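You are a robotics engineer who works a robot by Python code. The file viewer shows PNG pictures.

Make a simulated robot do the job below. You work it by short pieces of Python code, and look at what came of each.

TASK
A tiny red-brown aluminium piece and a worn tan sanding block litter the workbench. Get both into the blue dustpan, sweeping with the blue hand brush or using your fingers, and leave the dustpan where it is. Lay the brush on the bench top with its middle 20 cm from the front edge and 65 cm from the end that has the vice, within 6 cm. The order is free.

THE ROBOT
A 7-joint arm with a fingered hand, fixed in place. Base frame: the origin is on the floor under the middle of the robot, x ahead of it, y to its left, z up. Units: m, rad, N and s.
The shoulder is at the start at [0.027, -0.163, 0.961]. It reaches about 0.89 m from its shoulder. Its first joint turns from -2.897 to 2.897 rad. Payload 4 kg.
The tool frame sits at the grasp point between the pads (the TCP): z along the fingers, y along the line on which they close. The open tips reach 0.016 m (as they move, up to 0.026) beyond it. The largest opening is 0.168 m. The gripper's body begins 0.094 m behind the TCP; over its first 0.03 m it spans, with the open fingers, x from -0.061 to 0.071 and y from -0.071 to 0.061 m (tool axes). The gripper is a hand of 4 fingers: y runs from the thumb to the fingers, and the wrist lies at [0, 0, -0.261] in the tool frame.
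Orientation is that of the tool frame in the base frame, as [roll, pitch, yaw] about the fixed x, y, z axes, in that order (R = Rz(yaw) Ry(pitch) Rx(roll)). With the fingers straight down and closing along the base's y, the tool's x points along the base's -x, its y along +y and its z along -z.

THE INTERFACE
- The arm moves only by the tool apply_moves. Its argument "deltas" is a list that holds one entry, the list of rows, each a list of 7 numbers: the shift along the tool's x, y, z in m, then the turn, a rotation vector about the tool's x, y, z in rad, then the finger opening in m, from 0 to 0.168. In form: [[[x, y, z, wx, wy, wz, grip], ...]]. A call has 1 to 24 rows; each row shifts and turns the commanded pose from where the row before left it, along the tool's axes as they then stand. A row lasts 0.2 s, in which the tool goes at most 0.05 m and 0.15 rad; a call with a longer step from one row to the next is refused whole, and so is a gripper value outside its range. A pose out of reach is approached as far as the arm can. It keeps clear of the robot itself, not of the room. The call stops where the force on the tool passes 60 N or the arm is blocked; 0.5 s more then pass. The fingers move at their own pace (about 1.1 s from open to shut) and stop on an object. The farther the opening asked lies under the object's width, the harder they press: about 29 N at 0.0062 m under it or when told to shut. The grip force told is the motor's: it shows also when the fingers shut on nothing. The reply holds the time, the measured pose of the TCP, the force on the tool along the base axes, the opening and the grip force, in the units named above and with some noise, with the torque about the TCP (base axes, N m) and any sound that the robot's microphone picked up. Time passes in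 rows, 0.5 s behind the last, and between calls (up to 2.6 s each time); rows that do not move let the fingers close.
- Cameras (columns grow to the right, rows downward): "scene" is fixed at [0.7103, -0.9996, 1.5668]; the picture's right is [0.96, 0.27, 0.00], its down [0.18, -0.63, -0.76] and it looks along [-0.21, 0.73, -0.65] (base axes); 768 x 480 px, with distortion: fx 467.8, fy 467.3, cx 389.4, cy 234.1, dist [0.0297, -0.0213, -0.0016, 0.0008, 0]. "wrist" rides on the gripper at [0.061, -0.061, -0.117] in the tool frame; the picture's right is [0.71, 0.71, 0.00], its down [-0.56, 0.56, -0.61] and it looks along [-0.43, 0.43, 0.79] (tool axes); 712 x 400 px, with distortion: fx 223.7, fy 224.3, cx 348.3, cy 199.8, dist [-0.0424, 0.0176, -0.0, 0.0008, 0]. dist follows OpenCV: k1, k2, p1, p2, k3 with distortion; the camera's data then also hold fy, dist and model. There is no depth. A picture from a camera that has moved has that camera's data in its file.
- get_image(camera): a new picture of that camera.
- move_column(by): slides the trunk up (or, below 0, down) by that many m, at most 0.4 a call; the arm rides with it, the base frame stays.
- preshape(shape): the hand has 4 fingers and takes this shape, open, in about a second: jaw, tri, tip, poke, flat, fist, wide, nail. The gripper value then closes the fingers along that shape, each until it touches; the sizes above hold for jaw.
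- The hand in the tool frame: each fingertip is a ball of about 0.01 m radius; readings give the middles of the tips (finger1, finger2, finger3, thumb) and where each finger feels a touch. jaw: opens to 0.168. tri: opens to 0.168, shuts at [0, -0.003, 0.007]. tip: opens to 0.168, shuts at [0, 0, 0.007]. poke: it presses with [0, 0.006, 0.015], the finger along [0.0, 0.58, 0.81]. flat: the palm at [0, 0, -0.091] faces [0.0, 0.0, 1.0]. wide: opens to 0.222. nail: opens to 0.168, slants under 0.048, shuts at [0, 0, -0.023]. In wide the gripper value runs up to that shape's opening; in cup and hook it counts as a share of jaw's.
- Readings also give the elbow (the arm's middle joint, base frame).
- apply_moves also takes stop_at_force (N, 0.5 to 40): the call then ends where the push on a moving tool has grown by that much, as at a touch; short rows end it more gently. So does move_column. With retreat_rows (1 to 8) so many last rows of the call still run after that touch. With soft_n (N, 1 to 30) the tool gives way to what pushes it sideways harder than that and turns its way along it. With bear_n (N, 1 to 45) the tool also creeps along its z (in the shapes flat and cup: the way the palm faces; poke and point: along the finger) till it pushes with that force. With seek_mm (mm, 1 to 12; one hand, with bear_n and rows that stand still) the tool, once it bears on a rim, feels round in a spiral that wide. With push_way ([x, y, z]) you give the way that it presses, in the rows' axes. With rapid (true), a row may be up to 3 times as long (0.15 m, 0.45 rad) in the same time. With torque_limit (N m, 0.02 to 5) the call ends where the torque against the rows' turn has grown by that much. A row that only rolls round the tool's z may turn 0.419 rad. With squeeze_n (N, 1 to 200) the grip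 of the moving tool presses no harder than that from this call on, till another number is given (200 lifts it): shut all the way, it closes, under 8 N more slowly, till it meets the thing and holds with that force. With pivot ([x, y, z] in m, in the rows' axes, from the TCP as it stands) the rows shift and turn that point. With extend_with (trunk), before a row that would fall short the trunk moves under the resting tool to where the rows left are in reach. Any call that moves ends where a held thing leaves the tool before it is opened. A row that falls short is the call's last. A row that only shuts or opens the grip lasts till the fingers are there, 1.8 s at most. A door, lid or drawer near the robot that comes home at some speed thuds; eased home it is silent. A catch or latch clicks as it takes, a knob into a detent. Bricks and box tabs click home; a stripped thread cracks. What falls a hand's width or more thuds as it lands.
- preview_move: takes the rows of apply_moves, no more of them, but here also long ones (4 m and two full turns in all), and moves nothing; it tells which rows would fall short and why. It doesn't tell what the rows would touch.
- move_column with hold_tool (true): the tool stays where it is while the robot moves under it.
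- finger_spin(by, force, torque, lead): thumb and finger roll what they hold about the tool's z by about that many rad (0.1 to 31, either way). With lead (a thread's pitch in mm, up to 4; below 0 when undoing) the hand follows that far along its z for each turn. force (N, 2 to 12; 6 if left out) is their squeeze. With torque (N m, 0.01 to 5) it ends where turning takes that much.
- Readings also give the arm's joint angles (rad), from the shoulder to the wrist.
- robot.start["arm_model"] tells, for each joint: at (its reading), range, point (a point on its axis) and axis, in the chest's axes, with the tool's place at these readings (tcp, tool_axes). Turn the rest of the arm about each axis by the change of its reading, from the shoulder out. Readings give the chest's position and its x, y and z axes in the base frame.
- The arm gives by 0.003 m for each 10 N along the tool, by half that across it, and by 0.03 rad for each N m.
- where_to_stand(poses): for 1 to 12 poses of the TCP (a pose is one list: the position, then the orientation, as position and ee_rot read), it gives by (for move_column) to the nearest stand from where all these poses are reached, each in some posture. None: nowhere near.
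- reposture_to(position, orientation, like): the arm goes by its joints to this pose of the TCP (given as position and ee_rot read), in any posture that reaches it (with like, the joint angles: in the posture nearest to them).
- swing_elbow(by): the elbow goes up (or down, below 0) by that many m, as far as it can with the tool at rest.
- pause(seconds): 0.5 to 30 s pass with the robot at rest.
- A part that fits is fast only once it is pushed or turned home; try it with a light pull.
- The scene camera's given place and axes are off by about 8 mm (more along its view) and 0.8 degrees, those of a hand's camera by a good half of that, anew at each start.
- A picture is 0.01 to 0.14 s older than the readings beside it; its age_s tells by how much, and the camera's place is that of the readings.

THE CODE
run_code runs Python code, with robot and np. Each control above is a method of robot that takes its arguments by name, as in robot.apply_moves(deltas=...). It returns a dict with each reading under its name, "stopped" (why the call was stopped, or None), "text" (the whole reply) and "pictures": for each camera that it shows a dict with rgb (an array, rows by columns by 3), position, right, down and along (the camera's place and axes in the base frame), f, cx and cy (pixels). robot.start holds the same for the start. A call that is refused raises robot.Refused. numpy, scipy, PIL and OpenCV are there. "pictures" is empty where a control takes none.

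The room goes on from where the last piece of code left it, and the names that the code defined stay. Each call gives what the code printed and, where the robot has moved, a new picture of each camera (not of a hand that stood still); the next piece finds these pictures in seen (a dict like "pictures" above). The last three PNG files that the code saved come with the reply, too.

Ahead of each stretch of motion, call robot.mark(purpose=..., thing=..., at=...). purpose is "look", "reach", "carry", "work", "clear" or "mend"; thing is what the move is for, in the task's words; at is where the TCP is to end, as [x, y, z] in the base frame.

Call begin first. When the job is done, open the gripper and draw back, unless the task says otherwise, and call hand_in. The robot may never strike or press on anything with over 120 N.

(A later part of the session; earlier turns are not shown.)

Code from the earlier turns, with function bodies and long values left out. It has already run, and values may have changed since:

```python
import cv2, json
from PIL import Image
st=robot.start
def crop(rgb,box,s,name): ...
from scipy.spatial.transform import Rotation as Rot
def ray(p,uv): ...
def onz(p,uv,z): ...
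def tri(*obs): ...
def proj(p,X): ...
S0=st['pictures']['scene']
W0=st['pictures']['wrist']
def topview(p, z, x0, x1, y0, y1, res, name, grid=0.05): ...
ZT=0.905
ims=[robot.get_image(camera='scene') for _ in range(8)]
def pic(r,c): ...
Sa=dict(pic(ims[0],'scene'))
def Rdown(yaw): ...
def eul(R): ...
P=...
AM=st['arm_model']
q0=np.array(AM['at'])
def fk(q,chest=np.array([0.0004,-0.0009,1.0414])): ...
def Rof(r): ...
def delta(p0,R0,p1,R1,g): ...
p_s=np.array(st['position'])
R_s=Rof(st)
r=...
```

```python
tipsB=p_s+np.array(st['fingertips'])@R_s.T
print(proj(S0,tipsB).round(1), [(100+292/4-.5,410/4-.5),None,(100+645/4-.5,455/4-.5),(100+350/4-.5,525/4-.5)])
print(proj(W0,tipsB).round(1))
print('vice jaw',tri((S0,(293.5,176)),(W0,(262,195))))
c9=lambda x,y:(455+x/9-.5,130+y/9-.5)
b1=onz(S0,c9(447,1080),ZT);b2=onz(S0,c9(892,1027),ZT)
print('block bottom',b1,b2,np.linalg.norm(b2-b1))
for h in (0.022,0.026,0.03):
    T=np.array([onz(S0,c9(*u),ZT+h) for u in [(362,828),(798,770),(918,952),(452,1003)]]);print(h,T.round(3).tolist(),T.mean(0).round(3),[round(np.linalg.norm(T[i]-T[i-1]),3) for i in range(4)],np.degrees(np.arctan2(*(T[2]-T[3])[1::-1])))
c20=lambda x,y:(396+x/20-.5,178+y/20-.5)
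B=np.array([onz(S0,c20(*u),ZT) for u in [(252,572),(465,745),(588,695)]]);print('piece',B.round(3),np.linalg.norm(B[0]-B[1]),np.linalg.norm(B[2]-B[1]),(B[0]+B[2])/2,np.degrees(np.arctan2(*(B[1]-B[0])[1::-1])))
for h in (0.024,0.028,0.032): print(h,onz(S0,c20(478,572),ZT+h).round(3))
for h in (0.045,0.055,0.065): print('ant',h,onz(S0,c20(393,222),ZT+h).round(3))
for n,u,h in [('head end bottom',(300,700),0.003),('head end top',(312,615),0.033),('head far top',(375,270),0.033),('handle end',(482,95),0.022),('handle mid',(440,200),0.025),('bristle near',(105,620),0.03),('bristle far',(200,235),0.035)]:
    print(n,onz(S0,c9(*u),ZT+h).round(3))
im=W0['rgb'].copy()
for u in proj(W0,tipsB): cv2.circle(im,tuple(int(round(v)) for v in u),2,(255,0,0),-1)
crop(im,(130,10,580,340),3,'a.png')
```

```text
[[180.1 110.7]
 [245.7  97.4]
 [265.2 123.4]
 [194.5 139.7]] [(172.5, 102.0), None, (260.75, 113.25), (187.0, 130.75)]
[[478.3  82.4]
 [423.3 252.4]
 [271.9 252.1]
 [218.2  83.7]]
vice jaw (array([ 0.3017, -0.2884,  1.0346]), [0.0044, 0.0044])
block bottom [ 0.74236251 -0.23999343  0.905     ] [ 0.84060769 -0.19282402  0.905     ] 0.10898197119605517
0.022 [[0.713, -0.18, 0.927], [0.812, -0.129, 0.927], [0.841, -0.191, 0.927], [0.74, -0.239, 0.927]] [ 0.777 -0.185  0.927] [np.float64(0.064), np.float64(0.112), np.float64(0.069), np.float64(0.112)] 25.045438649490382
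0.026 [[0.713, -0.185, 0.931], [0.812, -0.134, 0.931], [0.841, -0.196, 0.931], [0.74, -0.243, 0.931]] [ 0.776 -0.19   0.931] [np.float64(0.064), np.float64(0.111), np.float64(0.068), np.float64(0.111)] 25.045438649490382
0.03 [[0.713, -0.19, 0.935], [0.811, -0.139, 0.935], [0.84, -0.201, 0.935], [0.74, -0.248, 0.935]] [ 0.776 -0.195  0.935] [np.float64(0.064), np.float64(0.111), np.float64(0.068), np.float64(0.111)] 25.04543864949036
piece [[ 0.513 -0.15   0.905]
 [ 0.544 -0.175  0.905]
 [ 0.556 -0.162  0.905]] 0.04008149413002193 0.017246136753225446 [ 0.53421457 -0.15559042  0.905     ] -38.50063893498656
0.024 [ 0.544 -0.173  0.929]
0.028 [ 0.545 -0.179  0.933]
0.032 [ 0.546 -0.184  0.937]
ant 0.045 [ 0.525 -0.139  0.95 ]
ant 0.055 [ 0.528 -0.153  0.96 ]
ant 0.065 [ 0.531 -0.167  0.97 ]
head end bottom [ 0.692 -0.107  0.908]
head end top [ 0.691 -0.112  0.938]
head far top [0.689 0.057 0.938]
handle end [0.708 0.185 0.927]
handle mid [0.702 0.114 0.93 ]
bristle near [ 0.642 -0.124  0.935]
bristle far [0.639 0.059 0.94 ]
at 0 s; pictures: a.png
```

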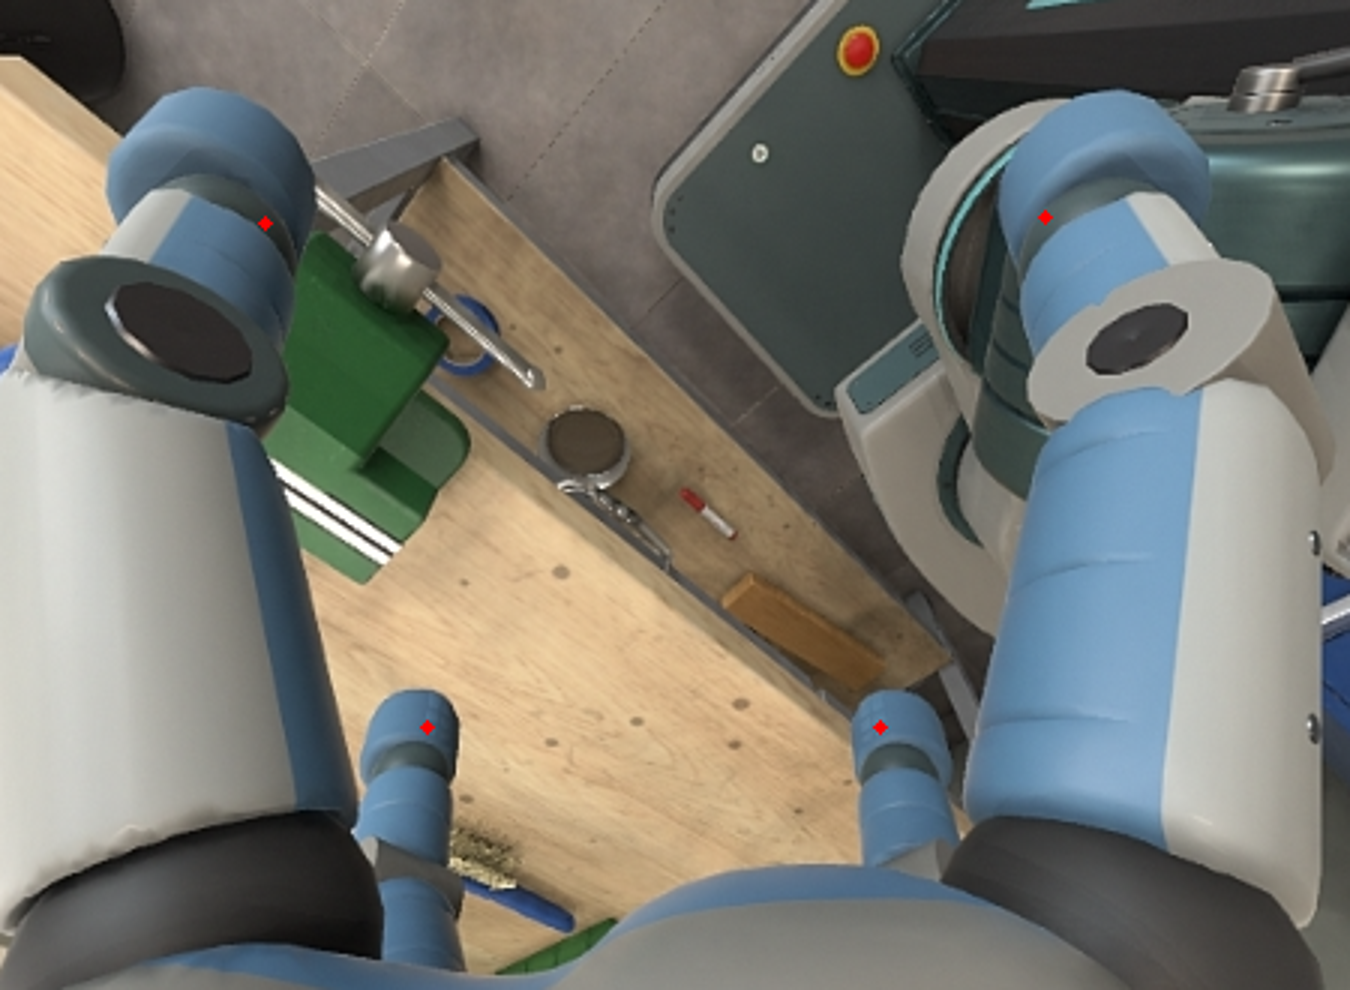

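```python
from scipy.spatial.transform import Slerp
from scipy.ndimage import gaussian_filter1d
cur={}
def upd(r):
    cur['p']=np.array(r['position']);cur['R']=Rof(r);cur['r']=r
def show(r):
    print('stopped:',r['stopped']);print(r['text'])
def plan(wps,g0,vmax=0.045,wmax=0.13,blend=0.03,acc=0.02,start=None):
    p0,R0=start if start else (cur['p'],cur['R'])
    Ps=np.array([p0]+[w[0] for w in wps],float);Rs=Rot.from_matrix([R0]+[w[1] for w in wps]);G=np.array([g0]+[w[2] for w in wps])
    seg=np.array([max(np.linalg.norm(Ps[i+1]-Ps[i]),(Rs[i].inv()*Rs[i+1]).magnitude()*vmax/wmax,1e-4) for i in range(len(wps))])
    s=np.r_[0,np.cumsum(seg)];L=s[-1]
    ss=np.linspace(0,L,600)
    X=np.stack([np.interp(ss,s,Ps[:,k]) for k in range(3)],1)
    if len(wps)>1 and blend>0:
        n=599;Xe=np.r_[2*X[0]-X[n:0:-1],X,2*X[-1]-X[-2::-1]]
        X=gaussian_filter1d(Xe,blend/2/(L/599),axis=0,mode='nearest')[n:n+600]
    for N in range(1,60):
        v=np.minimum(vmax,acc*np.minimum(np.arange(1,N+1),np.arange(N,0,-1))*1.0)
        if v.sum()>=L: break
    t=np.minimum(np.cumsum(v)/v.sum()*L,L)
    sl=Slerp(s,Rs);rows=[];pp,RR=p0,R0
    for ti in t:
        p=np.array([np.interp(ti,ss,X[:,k]) for k in range(3)]);R=sl(ti).as_matrix();g=float(np.clip(np.interp(ti,s,G),0,0.168))
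        rows.append([float(x) for x in delta(pp,RR,p,R,g)]);pp,RR=p,R
    return rows
def Rlean(yaw,lean=0,dirn=0): # degrees; fingers point outward toward heading dirn by lean
    ax=np.array([np.sin(np.radians(dirn)),-np.cos(np.radians(dirn)),0])
    return Rot.from_rotvec(ax*np.radians(lean)).as_matrix()@Rdown(np.radians(yaw))
print(Rlean(0,10,0)[:,2])
robot.mark(purpose='reach',thing='blue hand brush',at=[0.70,0.10,0.935])
r=robot.move_column(by=0.065);upd(r);show(r)
rows=plan([([0.45,-0.07,1.14],Rlean(-25),0.15),([0.685,0.095,1.02],Rlean(-45),0.13)],0.168,blend=0.1)
print(len(rows),robot.preview_move(deltas=[rows])['text'])
for nm,p,R in [('blk8',[0.777,-0.187,0.932],Rlean(-65,8,-14)),('blk10',[0.777,-0.187,0.932],Rlean(-65,10,-14)),('blk12',[0.777,-0.187,0.932],Rlean(-65,12,-14)),('blkh10',[0.765,-0.184,0.98],Rlean(-65,10,-14)),('blkh12',[0.765,-0.184,0.98],Rlean(-65,12,-14)),('pan',[0.58,-0.495,0.935],Rlean(-80,10,-29)),('panh',[0.58,-0.48,1.01],Rlean(-80,10,-29)),('pan0',[0.52,-0.5,0.935],Rlean(-72)),('pan0h',[0.52,-0.5,1.01],Rlean(-72))]:
    print(nm,robot.preview_move(deltas=[[delta(cur['p'],cur['R'],p,R,0.168)]])['text'].split('\n')[0])
```

```text
[ 0.17364818  0.         -0.98480775]
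stopped: None
time_s: 1.4
position: [0.1593, -0.2728, 1.2118]
ee_rot: [-3.141, 0.0, -3.141]
contact_force: [0.3, -0.4, 0.4]
ft_torque: [0.03, -0.01, 0.01]
width: 0.1677
finger_force: 0.0
shape: jaw
fingertips: [[0.0934, -0.0004, 0.0066], [-0.0006, 0.0928, 0.007], [-0.0933, 0.0002, 0.0074], [0.0002, -0.0929, 0.0075]]
joint angles: [1.775, -1.082, -0.483, 1.759, 0.0, 1.868, -2.264]
elbow: [-0.0429, -0.1053, 1.3536]
trunk travel left (down, up): [-0.59, 0.0]
chest position: [-0.0001, -0.0, 1.1064]
chest axes: [[1.0, 0.0, 0.0], [0.0, 1.0, 0.0001], [0.0, -0.0001, 1.0]]
17 every row is in reach
fingertips at the last pose, as now bent (base frame): [[0.62, 0.161, 1.014], [0.752, 0.161, 1.014], [0.752, 0.029, 1.014], [0.62, 0.029, 1.014]]
blk8 every row is in reach
blk10 every row is in reach
blk12 every row is in reach
blkh10 every row is in reach
blkh12 every row is in reach
pan would fall short: row 1 (row 1: joint 4 at its end (1 is at the shoulder); short by 0.013 m and 0.035 rad; another posture of the arm reaches the last pose; with extend_with the robot looks for a place from which the rows are in reach)
panh every row is in reach
pan0 every row is in reach
pan0h every row is in reach
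at 1 s; pictures: scene, wrist
```

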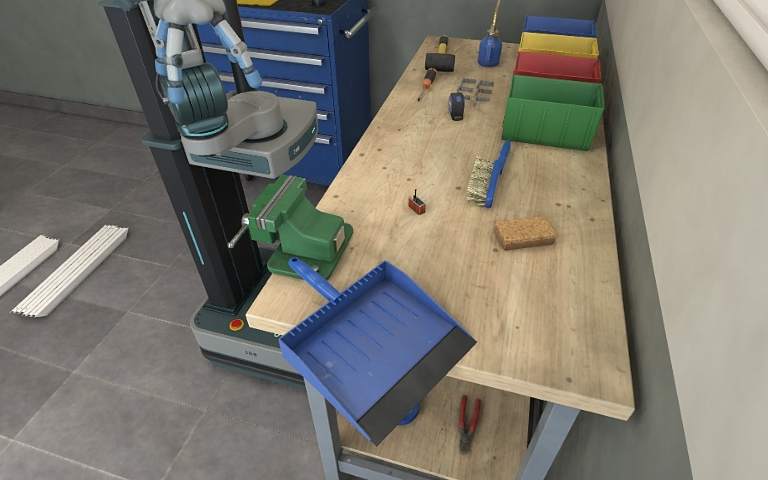

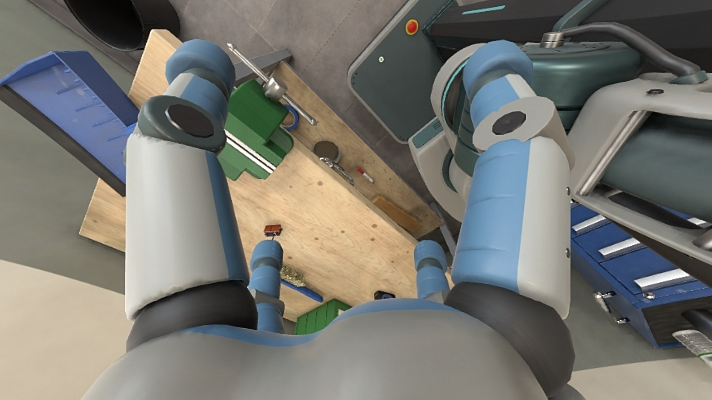

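```python
W1=seen['wrist'];S1=seen['scene']
r=robot.apply_moves(deltas=[rows]);upd(r);show(r)
W2=robot.get_image(camera='wrist')['pictures']['wrist']
crop(W2['rgb'],(0,0,712,400),2,'a.png')
```

```text
stopped: None
time_s: 5.2
position: [0.6848, 0.0963, 1.0197]
ee_rot: [-3.138, -0.005, 2.357]
contact_force: [-0.8, 0.0, -0.1]
ft_torque: [0.0, 0.0, 0.0]
width: 0.1296
finger_force: 0.0
shape: jaw
fingertips: [[0.0752, 0.0005, 0.006], [0.0002, 0.0749, 0.0062], [-0.075, -0.0001, 0.0066], [-0.0006, -0.075, 0.0068]]
joint angles: [0.312, -0.613, 0.728, 0.96, -0.016, 1.459, -0.469]
elbow: [0.4101, 0.0089, 1.2813]
joints allow a turn about the tool's z of: [3.665, -3.491]
trunk travel left (down, up): [-0.59, 0.0]
chest position: [-0.0001, 0.0001, 1.106]
chest axes: [[1.0, 0.0, 0.0], [0.0, 1.0, 0.0], [0.0, 0.0, 1.0]]
at 5 s; pictures: scene, wrist, a.png
```

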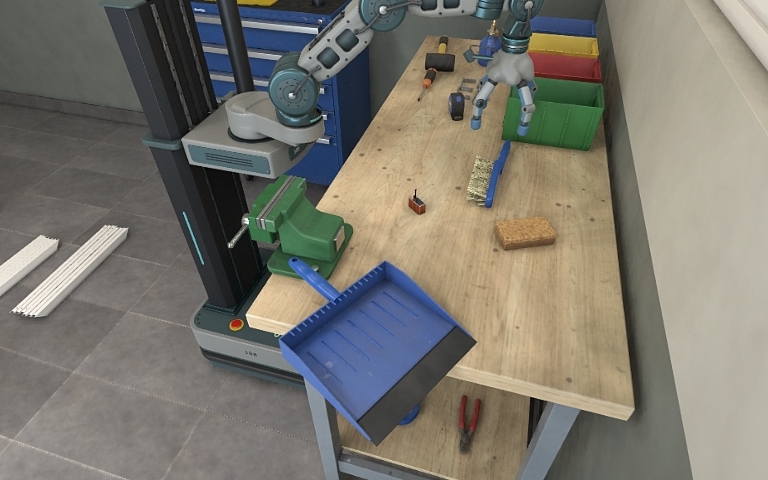

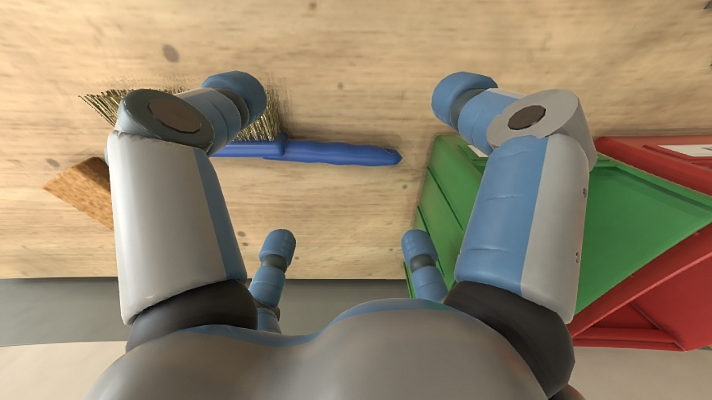

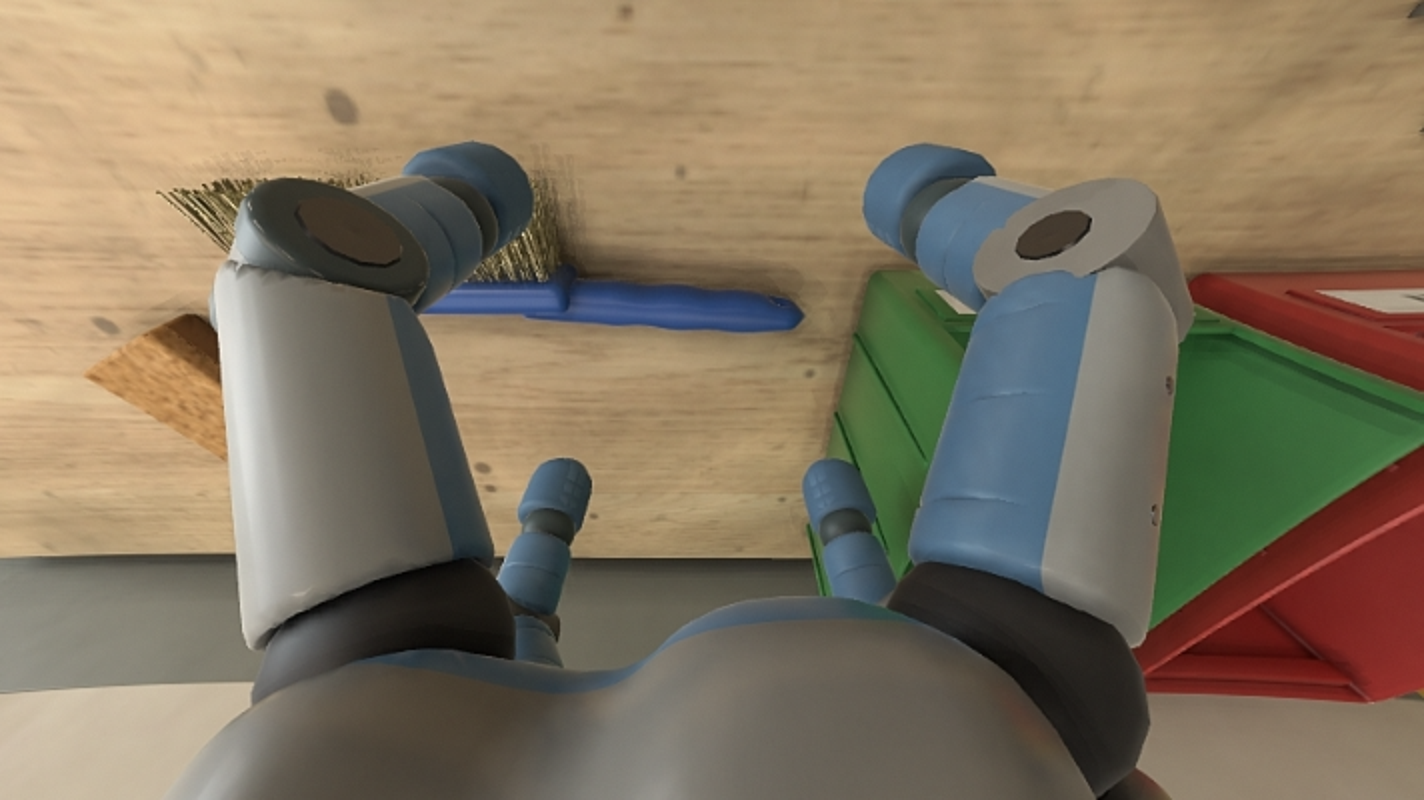

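```python
r2=r
topview(W2,0.905,0.5,1.0,-0.35,0.4,0.0007,'a.png')
crop(W1['rgb'],(200,130,440,340),5,'b.png')
crop(Sa['rgb'],(320,100,640,290),4,'c.png')
```

```text
at 5 s; pictures: a.png, b.png, c.png
```

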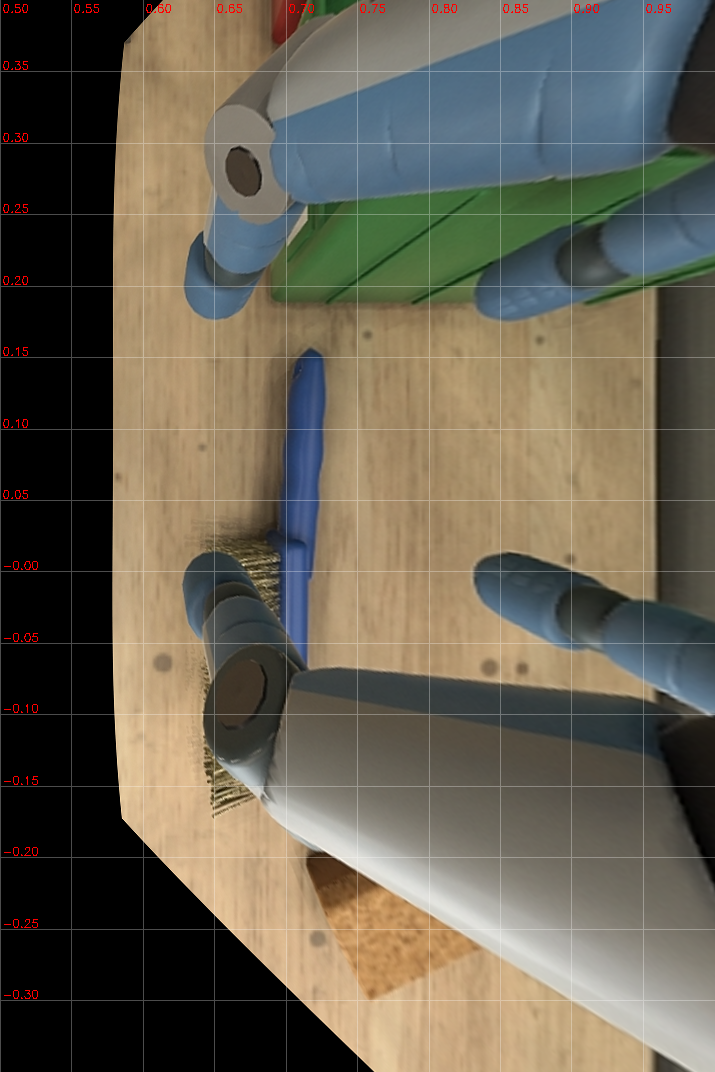

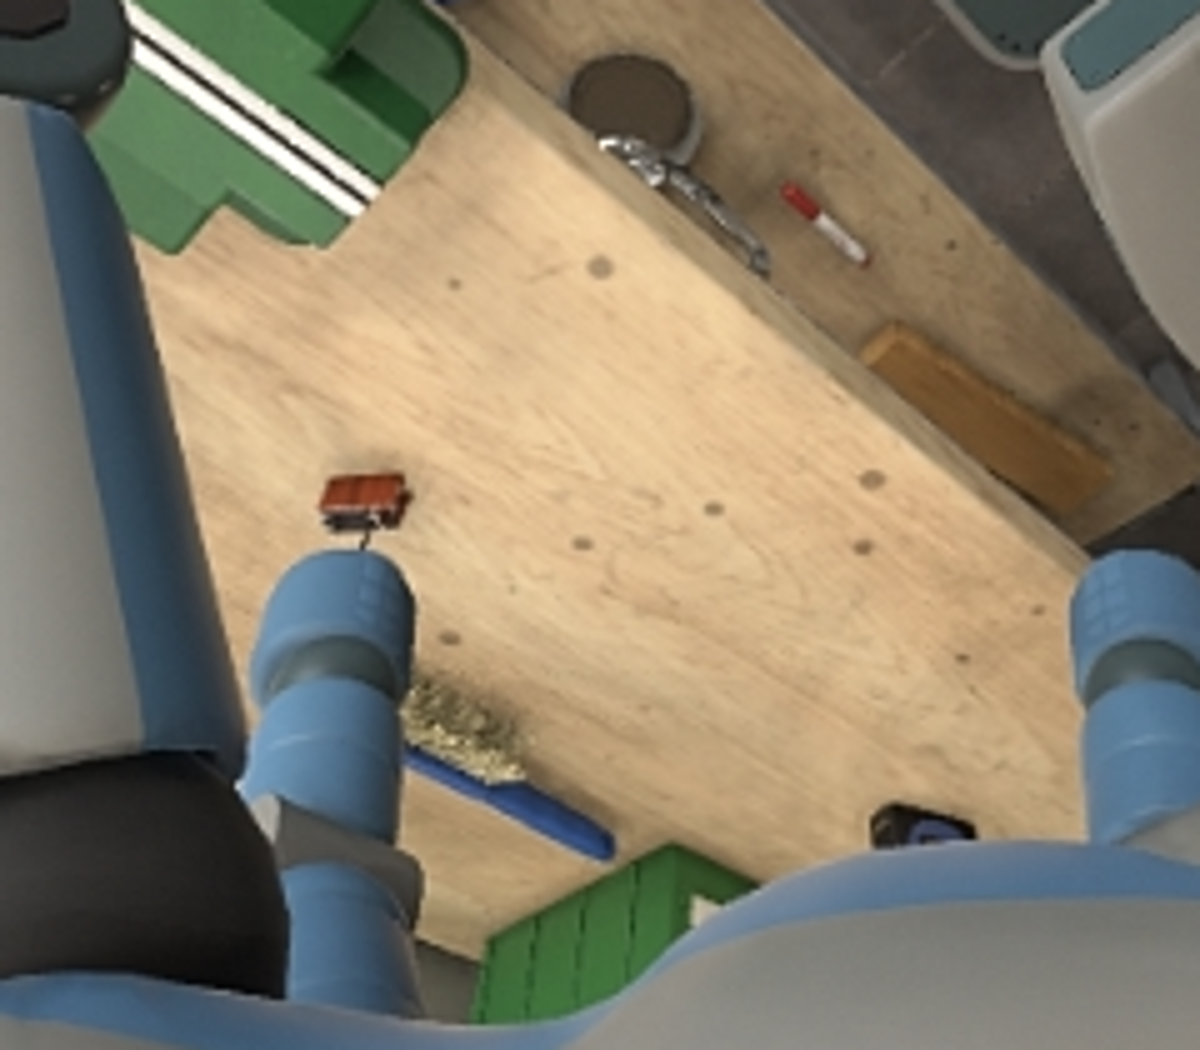

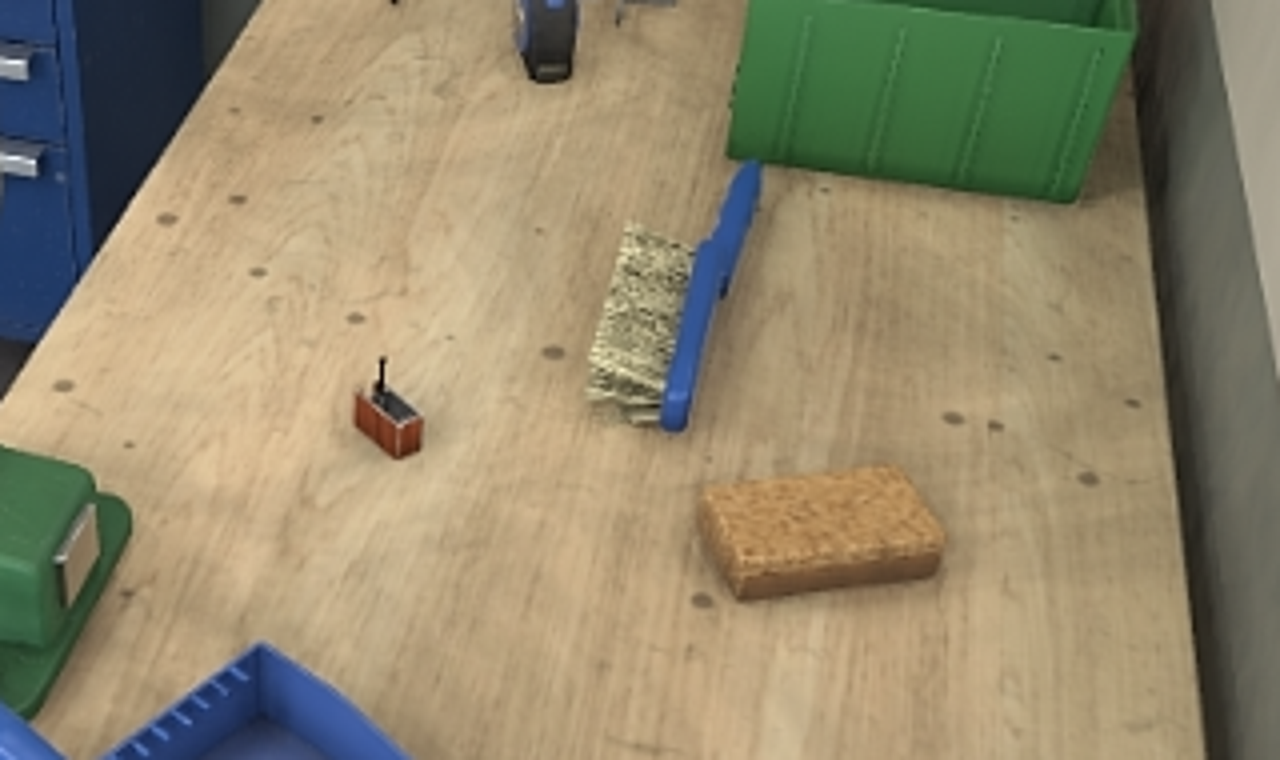

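```python
from scipy.optimize import least_squares
cS=lambda x,y:(320+x/4-.5,100+y/4-.5)
cW1=lambda x,y:(200+x/5-.5,130+y/5-.5)
cW2=lambda x,y:(x/2-.5,y/2-.5)
cW0=lambda x,y:(x/3-.5,y/3-.5)
cams={'S':S0,'W0':W0,'W1':W1,'W2':W2}
OBS={ # on the bench top
'k1':{'S':cS(64,386),'W1':cW1(600,267),'W0':cW0(951,602)},
'k2':{'S':cS(129,444),'W1':cW1(455,285),'W0':cW0(854,612)},
'k3':{'S':cS(167,219),'W1':cW1(872,480),'W0':cW0(1131,734)},
'k4':{'S':cS(238,200),'W1':cW1(863,547),'W0':cW0(1124,774)},
'k5':{'S':cS(258,272),'W1':cW1(714,509),'W0':cW0(1027,751)},
'k6':{'S':cS(356,318),'W1':cW1(582,544),'W0':cW0(942,772)},
'k7':{'S':cS(553,353),'W1':cW1(450,638),'W0':cW0(856,829),'W2':cW2(342,106)},
'k8':{'S':cS(317,119),'W1':cW1(963,658)},
'k9':{'S':cS(702,600),'W2':cW2(105,326)},
'k10':{'S':cS(953,418),'W2':cW2(483,468)},
'k11':{'S':cS(995,426),'W2':cW2(490,488)},
'k12':{'S':cS(1054,358),'W2':cW2(594,516)},
'k13':{'S':cS(825,190),'W2':cW2(809,373)},
'k14':{'S':cS(540,231),'W2':cW2(626,11)},
'k15':{'S':cS(1015,217),'W2':cW2(782,499)},
'fc':{'S':(246,314),'W0':cW0(345,87)},
'bc':{'S':(634.3,406.5),'W0':cW0(161,757)},
}
def corr(p,e):
    A=np.stack([p['right'],p['down'],p['along']],1);A2=A@Rot.from_rotvec(e[3:]).as_matrix()
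    q=dict(p);q['position']=np.array(p['position'])+A@e[:3];q['right'],q['down'],q['along']=A2.T;return q
def fit(zprior=None):
    names=list(OBS)
    x0=np.r_[np.zeros(12),0.905,np.concatenate([onz(cams[list(OBS[n])[0]],list(OBS[n].values())[0],0.905)[:2] for n in names])]
    def res(x):
        C={k:corr(c,x[:6] if k[0]=='S' else x[6:12]) for k,c in cams.items()}
        o=[]
        for i,n in enumerate(names):
            X=np.r_[x[13+2*i:15+2*i],x[12]]
            for k,uv in OBS[n].items(): o+=list((proj(C[k],X)[0]-uv)/(0.5 if n[0]=='k' else 1.0))
        o+=list(x[:3]/np.array([.006,.006,.012]))+list(x[3:6]/0.01)+list(x[6:9]/0.003)+list(x[9:12]/0.006)
        if zprior: o.append((x[12]-zprior[0])/zprior[1])
        return np.array(o)
    s=least_squares(res,x0,loss='soft_l1');cov=np.linalg.inv(s.jac.T@s.jac)
    print('rms',np.sqrt((s.fun**2).mean()).round(2),'scene',s.x[:6].round(4),'wrist',s.x[6:12].round(4),'z',s.x[12].round(4),'+-',np.sqrt(cov[12,12]).round(4))
    return s.x,{n:s.x[13+2*i:15+2*i] for i,n in enumerate(names)}
X,KP=fit();print({k:v.round(3).tolist() for k,v in KP.items()})
eS,eW,ZT=X[:6],X[6:12],X[12]
Sc=corr(Sa,eS);W2c=corr(W2,eW);W1c=corr(W1,eW)
print('handle end',tri((Sc,c9(482,97)),(W2c,cW2(802,316)),(W1c,cW1(612,850))))
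print('head far top',tri((Sc,c9(378,272)),(W2c,cW2(568,288))))
for u in [(620,304),(680,307),(740,311)]: print(onz(W2c,cW2(*u),ZT+0.02).round(4))
print('handle w',onz(W2c,cW2(680,286),ZT+0.02),onz(W2c,cW2(680,329),ZT+0.02))
print('head end',onz(Sc,c9(300,700),ZT+.003),'front edge',[onz(Sc,u,ZT).round(3) for u in [(428,36),(380,109),cS(0,405),cS(262,0)]])
```

```text
rms 0.38 scene [ 0.0026 -0.0022  0.0069 -0.015  -0.0006  0.0003] wrist [-0.0005  0.0012  0.0011 -0.0014  0.0028 -0.0041] z 0.9025 +- 0.0035
{'k1': [0.346, -0.178], 'k2': [0.401, -0.22], 'k3': [0.346, 0.012], 'k4': [0.384, 0.048], 'k5': [0.421, -0.032], 'k6': [0.494, -0.064], 'k7': [0.616, -0.066], 'k8': [0.406, 0.168], 'k9': [0.727, -0.261], 'k10': [0.847, -0.068], 'k11': [0.87, -0.069], 'k12': [0.904, 0.009], 'k13': [0.76, 0.166], 'k14': [0.584, 0.065], 'k15': [0.882, 0.164], 'fc': [0.317, -0.548], 'bc': [0.964, -0.548]}
handle end (array([0.7106, 0.1502, 0.9217]), [0.0025, 0.0009, 0.0027])
head far top (array([0.6912, 0.0318, 0.9329]), [0.0015, 0.0015])
[0.7031 0.0543 0.9225]
[0.7047 0.0858 0.9225]
[0.7069 0.1174 0.9225]
handle w [0.69304054 0.08597539 0.92245413] [0.7177157  0.08550646 0.92245413]
head end [ 0.69510572 -0.12743833  0.90545413] front edge [array([0.322, 0.933, 0.902]), array([0.319, 0.272, 0.902]), array([ 0.317, -0.206,  0.902]), array([0.315, 0.338, 0.902])]
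at 5 s; pictures: none, as the robot has not moved
```

```python
print('tape',[onz(Sc,cS(*u),ZT).round(3) for u in [(532,82),(570,82)]])
robot.mark(purpose='reach',thing='blue hand brush',at=[0.705,0.085,0.924])
Rb=Rlean(-48.4)
rows=plan([([0.705,0.085,0.975],Rb,0.076),([0.705,0.085,0.924],Rb,0.076)],0.13,vmax=0.022,acc=0.009,blend=0.02)
print(len(rows))
r=robot.apply_moves(deltas=[rows]);upd(r);show(r)
W3=robot.get_image(camera='wrist')['pictures']['wrist']
crop(W3['rgb'],(150,50,550,350),3,'a.png')
```

```text
tape [array([0.544, 0.263, 0.902]), array([0.571, 0.271, 0.902])]
7
stopped: None
time_s: 7.0
position: [0.7064, 0.0838, 0.9246]
ee_rot: [3.139, 0.003, 2.299]
contact_force: [-0.8, 0.3, 0.2]
ft_torque: [-0.04, 0.05, 0.0]
width: 0.075
finger_force: 0.0
shape: jaw
fingertips: [[0.0468, -0.0002, 0.007], [-0.0003, 0.0466, 0.0067], [-0.0464, 0.0006, 0.0073], [-0.0008, -0.0472, 0.0051]]
joint angles: [0.363, -0.648, 0.899, 0.995, 0.009, 1.244, -0.452]
elbow: [0.4334, 0.0037, 1.2394]
joints allow a turn about the tool's z of: [3.491, -3.665]
trunk travel left (down, up): [-0.59, 0.0]
chest position: [0.0002, 0.0005, 1.1069]
chest axes: [[1.0, 0.0, -0.0001], [0.0, 1.0, -0.0003], [0.0001, 0.0003, 1.0]]
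at 7 s; pictures: scene, wrist, a.png
```

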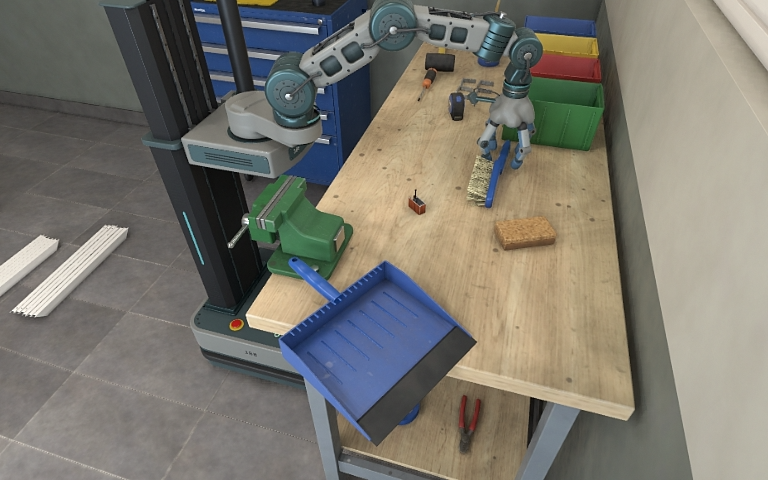

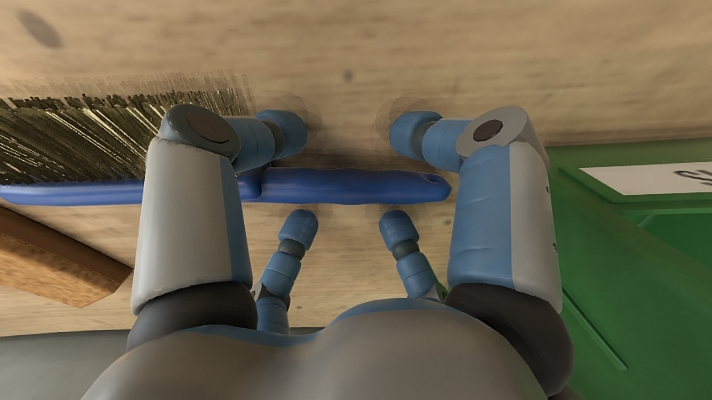

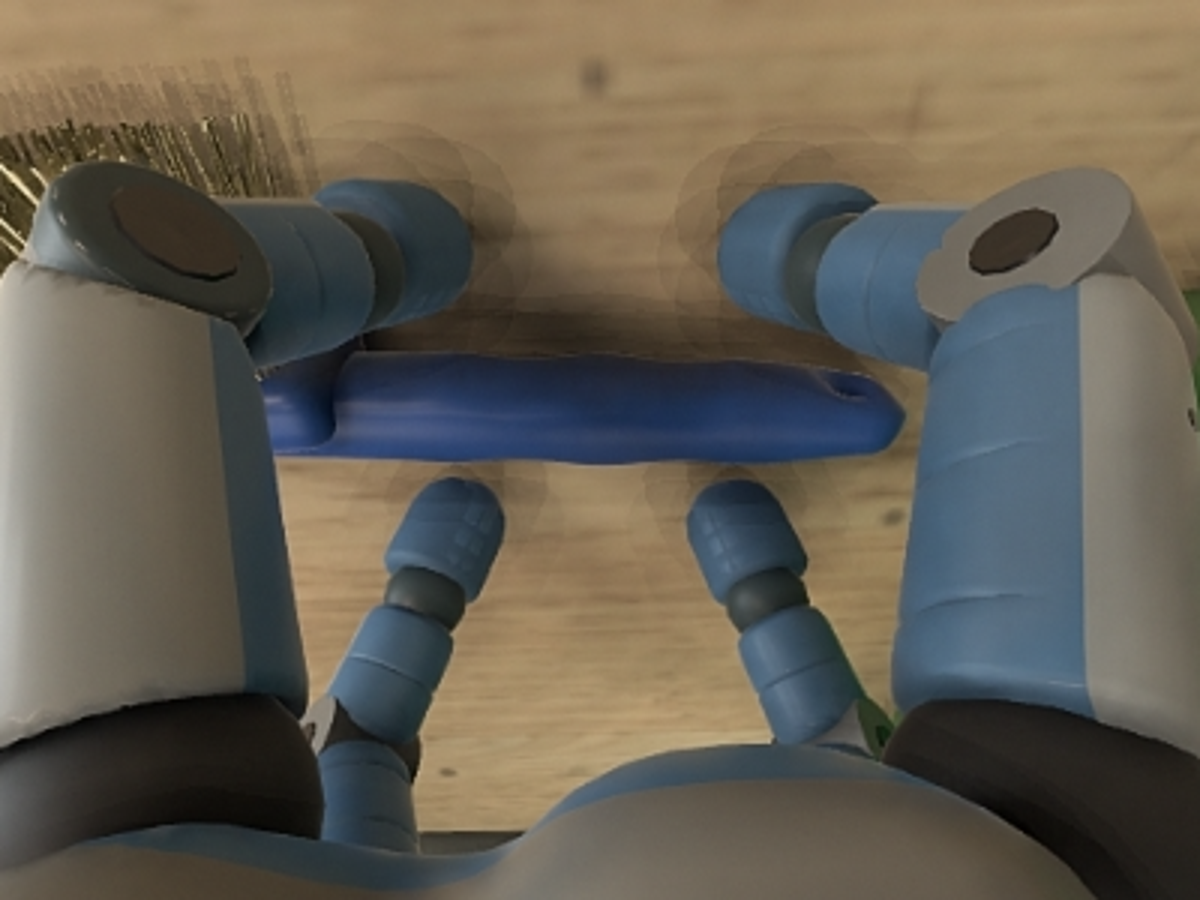

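```python
cW3=lambda x,y:(150+x/3-.5,50+y/3-.5)
W3c=corr(W3,eW)
print('tip',tri((W2c,cW2(804,316)),(W3c,cW3(905,415)),(Sc,c9(482,97))))
print('knot',tri((W2c,cW2(681,172)),(W3c,cW3(594,76))))
print('knot13',tri((W2c,cW2(809,373)),(W3c,cW3(893,517))))
print('knot7',tri((W2c,cW2(342,106)),(W3c,(40,28))))
for z in (0.915,0.92,0.925): print(z,onz(W3c,cW3(600,408),z).round(4),onz(W2c,cW2(680,307),z).round(4))
```

```text
tip (array([0.71  , 0.152 , 0.9222]), [0.0003, 0.0013, 0.0016])
knot (array([0.6406, 0.087 , 0.9175]), [0.0003, 0.0003])
knot13 (array([0.7598, 0.1666, 0.9018]), [0.0003, 0.0003])
knot7 (array([ 0.6157, -0.0667,  0.9003]), [0.0004, 0.0004])
0.915 [0.7083 0.0845 0.915 ] [0.7083 0.0854 0.915 ]
0.92 [0.7048 0.0846 0.92  ] [0.7059 0.0857 0.92  ]
0.925 [0.7014 0.0848 0.925 ] [0.7035 0.0859 0.925 ]
at 7 s; pictures: none, as the robot has not moved
```

```python
r=robot.apply_moves(deltas=[[[0,0,0,0,0,0,0.0]]],squeeze_n=25);upd(r);show(r)
crop(r['pictures']['wrist']['rgb'],(150,50,550,350),3,'a.png')
```

```text
stopped: None
time_s: 9.7
position: [0.7068, 0.0839, 0.925]
ee_rot: [3.137, 0.001, 2.299]
contact_force: [-0.7, -0.1, 0.0]
mean force: [0.0, 0.06, 0.05]
ft_torque: [0.17, -0.03, 0.01]
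width: 0.0364
finger_force: 25.8
shape: jaw
fingertips: [[0.025, 0.0004, 0.0059], [-0.0005, 0.0244, 0.0058], [-0.0223, 0.0, 0.0053], [0.0002, -0.0259, 0.005]]
touch: [[0.0199, 0.0045, 0.0058], [0.0036, 0.0195, 0.0066], [-0.0188, -0.0037, 0.006], [-0.0039, -0.0208, 0.0046]]
joint angles: [0.363, -0.644, 0.897, 0.995, -0.003, 1.244, -0.443]
elbow: [0.4321, 0.0033, 1.2402]
joints allow a turn about the tool's z of: [3.491, -3.665]
trunk travel left (down, up): [-0.59, 0.0]
chest position: [0.0003, 0.0002, 1.1069]
chest axes: [[1.0, 0.0, -0.0002], [0.0, 1.0, 0.0], [0.0002, 0.0, 1.0]]
Traceback (most recent call last):
  File "code13", line 3, in <module>
    crop(r['pictures']['wrist']['rgb'],(150,50,550,350),3,'a.png')
         ~~~~~~~~~~~~~^^^^^^^^^
KeyError: 'wrist'
at 10 s; pictures: scene, wrist
```

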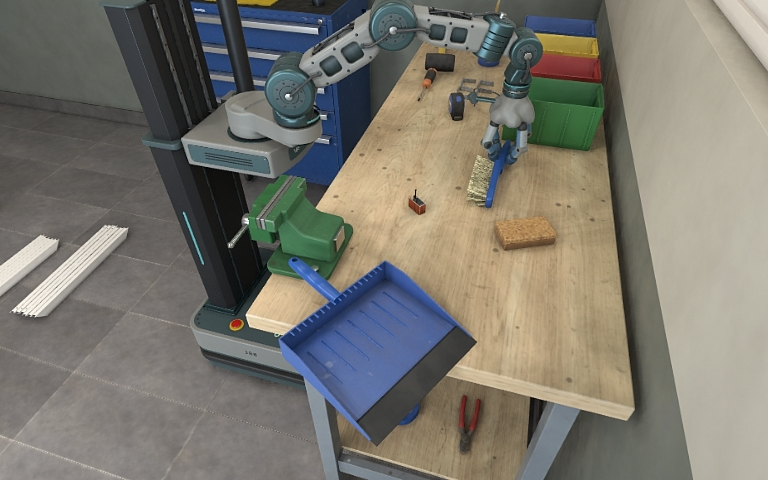

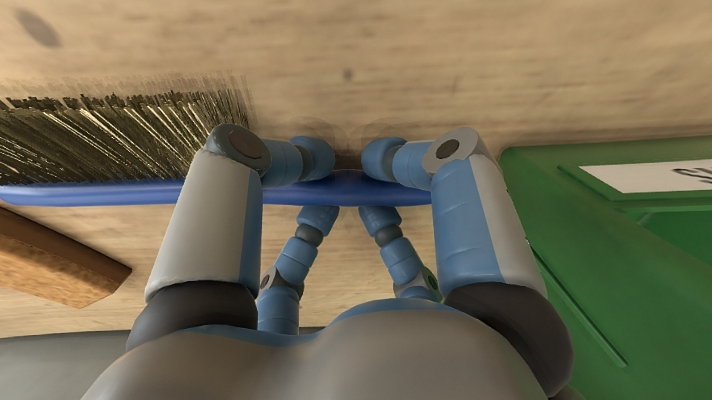

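```python
zb=cur['p'][2]
robot.mark(purpose='carry',thing='blue hand brush',at=[0.538,0.168,0.925])
rows=plan([([0.705,0.084,0.972],Rb,0),([0.62,0.115,0.975],Rb,0),([0.538,0.168,0.955],Rb,0)],0,vmax=0.028,acc=0.008,blend=0.025)
print(len(rows))
r=robot.apply_moves(deltas=[rows]);upd(r);show(r)
W4=robot.get_image(camera='wrist')['pictures']['wrist'];S4=robot.get_image(camera='scene')['pictures']['scene']
crop(S4['rgb'],(380,60,540,230),6,'a.png')
```

```text
12
stopped: None
time_s: 12.5
position: [0.5379, 0.1688, 0.9552]
ee_rot: [3.139, 0.001, 2.298]
contact_force: [-0.6, 0.1, -2.7]
ft_torque: [0.25, -0.03, 0.0]
width: 0.0363
finger_force: 24.8
shape: jaw
fingertips: [[0.024, 0.0001, 0.006], [-0.0005, 0.0244, 0.0058], [-0.0223, 0.0, 0.0053], [0.0002, -0.0259, 0.005]]
touch: [[0.02, 0.0044, 0.0056], [0.0036, 0.0193, 0.0069], [-0.0196, -0.0042, 0.006], [-0.0041, -0.0204, 0.0053]]
joint angles: [0.524, -1.169, 0.468, 1.616, -0.002, 1.054, -0.079]
elbow: [0.3232, 0.0082, 1.3241]
joints allow a turn about the tool's z of: [3.142, -2.967]
trunk travel left (down, up): [-0.59, 0.0]
chest position: [0.0002, 0.0003, 1.1074]
chest axes: [[1.0, 0.0, -0.0001], [0.0, 1.0, -0.0001], [0.0001, 0.0001, 1.0]]
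at 13 s; pictures: scene, wrist, a.png
```

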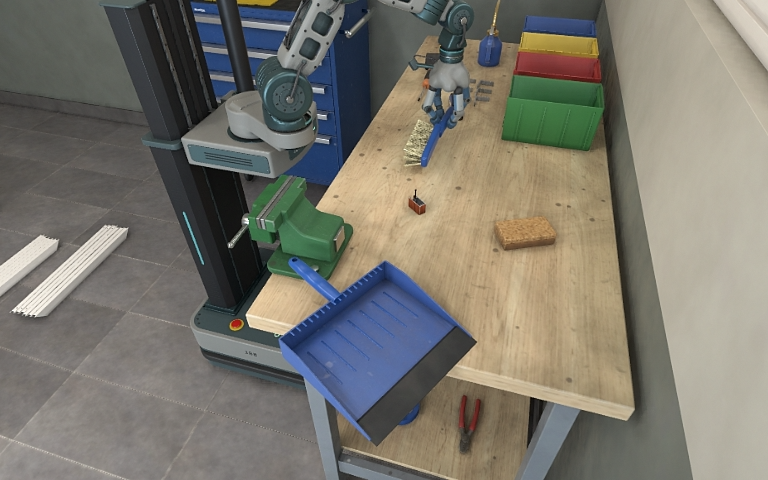

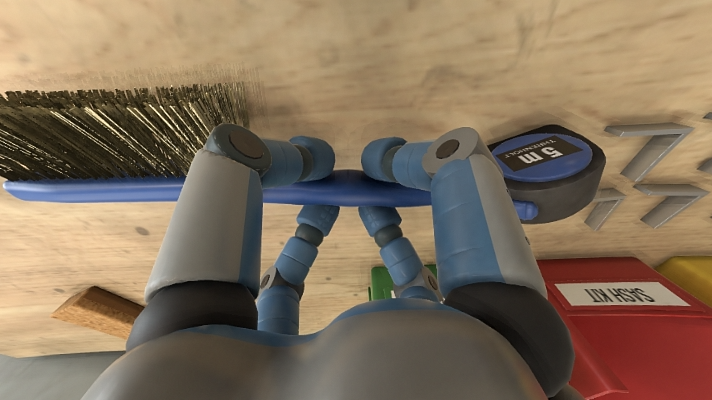

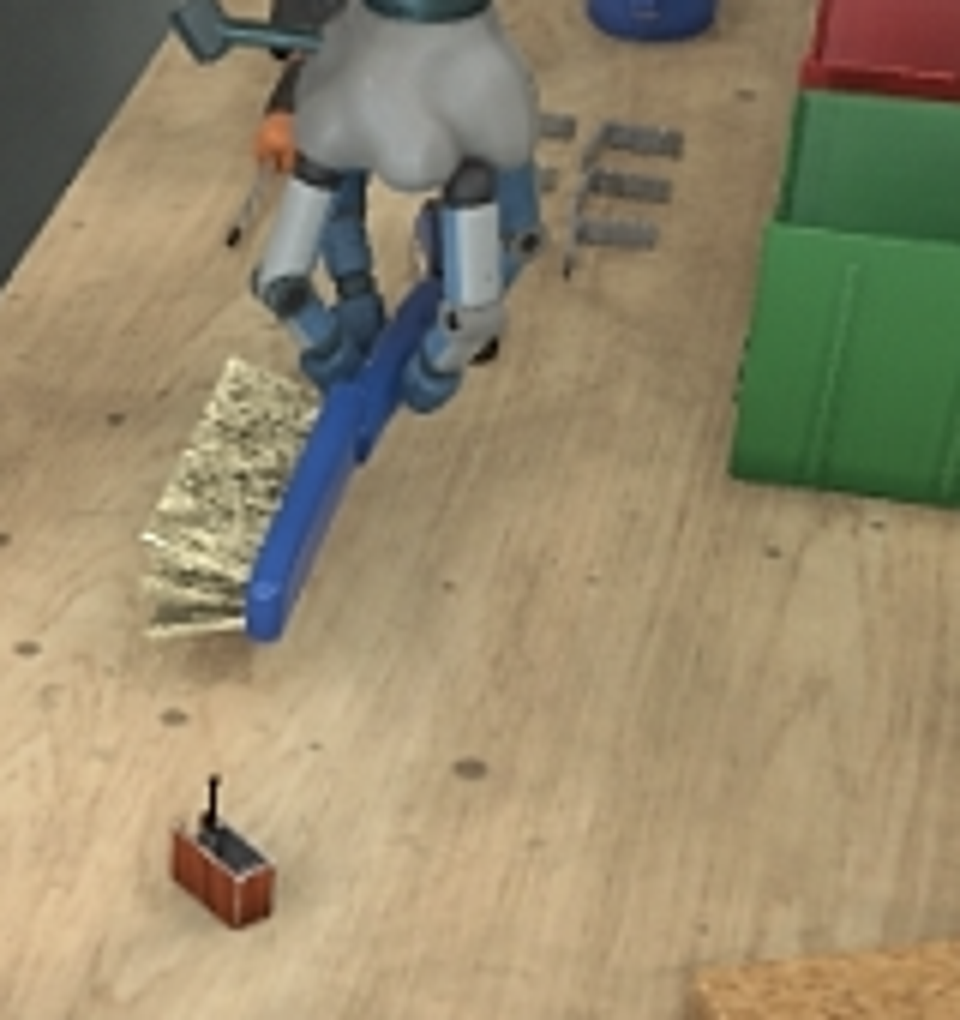

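```python
W4c=corr(W4,eW)
print('tape edge',onz(W4c,(492,143),ZT).round(3))
rows=plan([([0.538,0.168,0.9255],Rb,0)],0,vmax=0.01,acc=0.004)
r=robot.apply_moves(deltas=[rows]);upd(r);show(r)
if r['stopped'] is None and r['contact_force'][2]<12:
    robot.mark(purpose='clear',thing='blue hand brush',at=[0.538,0.168,0.9255])
    r=robot.apply_moves(deltas=[[[0,0,0,0,0,0,0.075]]]);upd(r);show(r)
```

```text
tape edge [0.532 0.287 0.902]
stopped: None
time_s: 14.7
position: [0.5374, 0.1674, 0.9252]
ee_rot: [-3.14, 0.004, 2.296]
contact_force: [0.2, 0.3, -1.3]
ft_torque: [0.09, -0.02, -0.03]
width: 0.0364
finger_force: 24.9
shape: jaw
fingertips: [[0.024, 0.0001, 0.006], [-0.0005, 0.0244, 0.0058], [-0.0223, 0.0, 0.0053], [0.0002, -0.0259, 0.005]]
touch: [[0.0195, 0.0037, 0.0062], [0.004, 0.0193, 0.0058], [-0.019, -0.004, 0.0064], [-0.0051, -0.0208, 0.0051]]
joint angles: [0.527, -1.173, 0.52, 1.646, 0.005, 0.976, -0.084]
elbow: [0.3335, 0.0132, 1.3164]
joints allow a turn about the tool's z of: [3.142, -2.793]
trunk travel left (down, up): [-0.59, 0.0]
chest position: [0.0002, 0.0003, 1.1074]
chest axes: [[1.0, 0.0, -0.0001], [0.0, 1.0, -0.0001], [0.0001, 0.0001, 1.0]]
stopped: None
time_s: 16.1
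position: [0.5373, 0.1668, 0.9242]
ee_rot: [-3.138, 0.004, 2.296]
contact_force: [0.1, -0.2, 0.1]
mean force: [0.11, -0.22, -0.35]
ft_torque: [-0.03, 0.02, 0.0]
width: 0.0753
finger_force: 0.0
shape: jaw
fingertips: [[0.0479, -0.0001, 0.007], [0.0003, 0.0472, 0.0069], [-0.0462, -0.0001, 0.0066], [-0.0003, -0.0478, 0.0073]]
joint angles: [0.527, -1.175, 0.52, 1.649, 0.007, 0.976, -0.084]
elbow: [0.3348, 0.0138, 1.3162]
joints allow a turn about the tool's z of: [3.142, -2.793]
trunk travel left (down, up): [-0.59, 0.0]
chest position: [0.0001, 0.0003, 1.1074]
chest axes: [[1.0, 0.0, 0.0], [0.0, 1.0, -0.0001], [0.0, 0.0001, 1.0]]
at 16 s; pictures: scene, wrist
```

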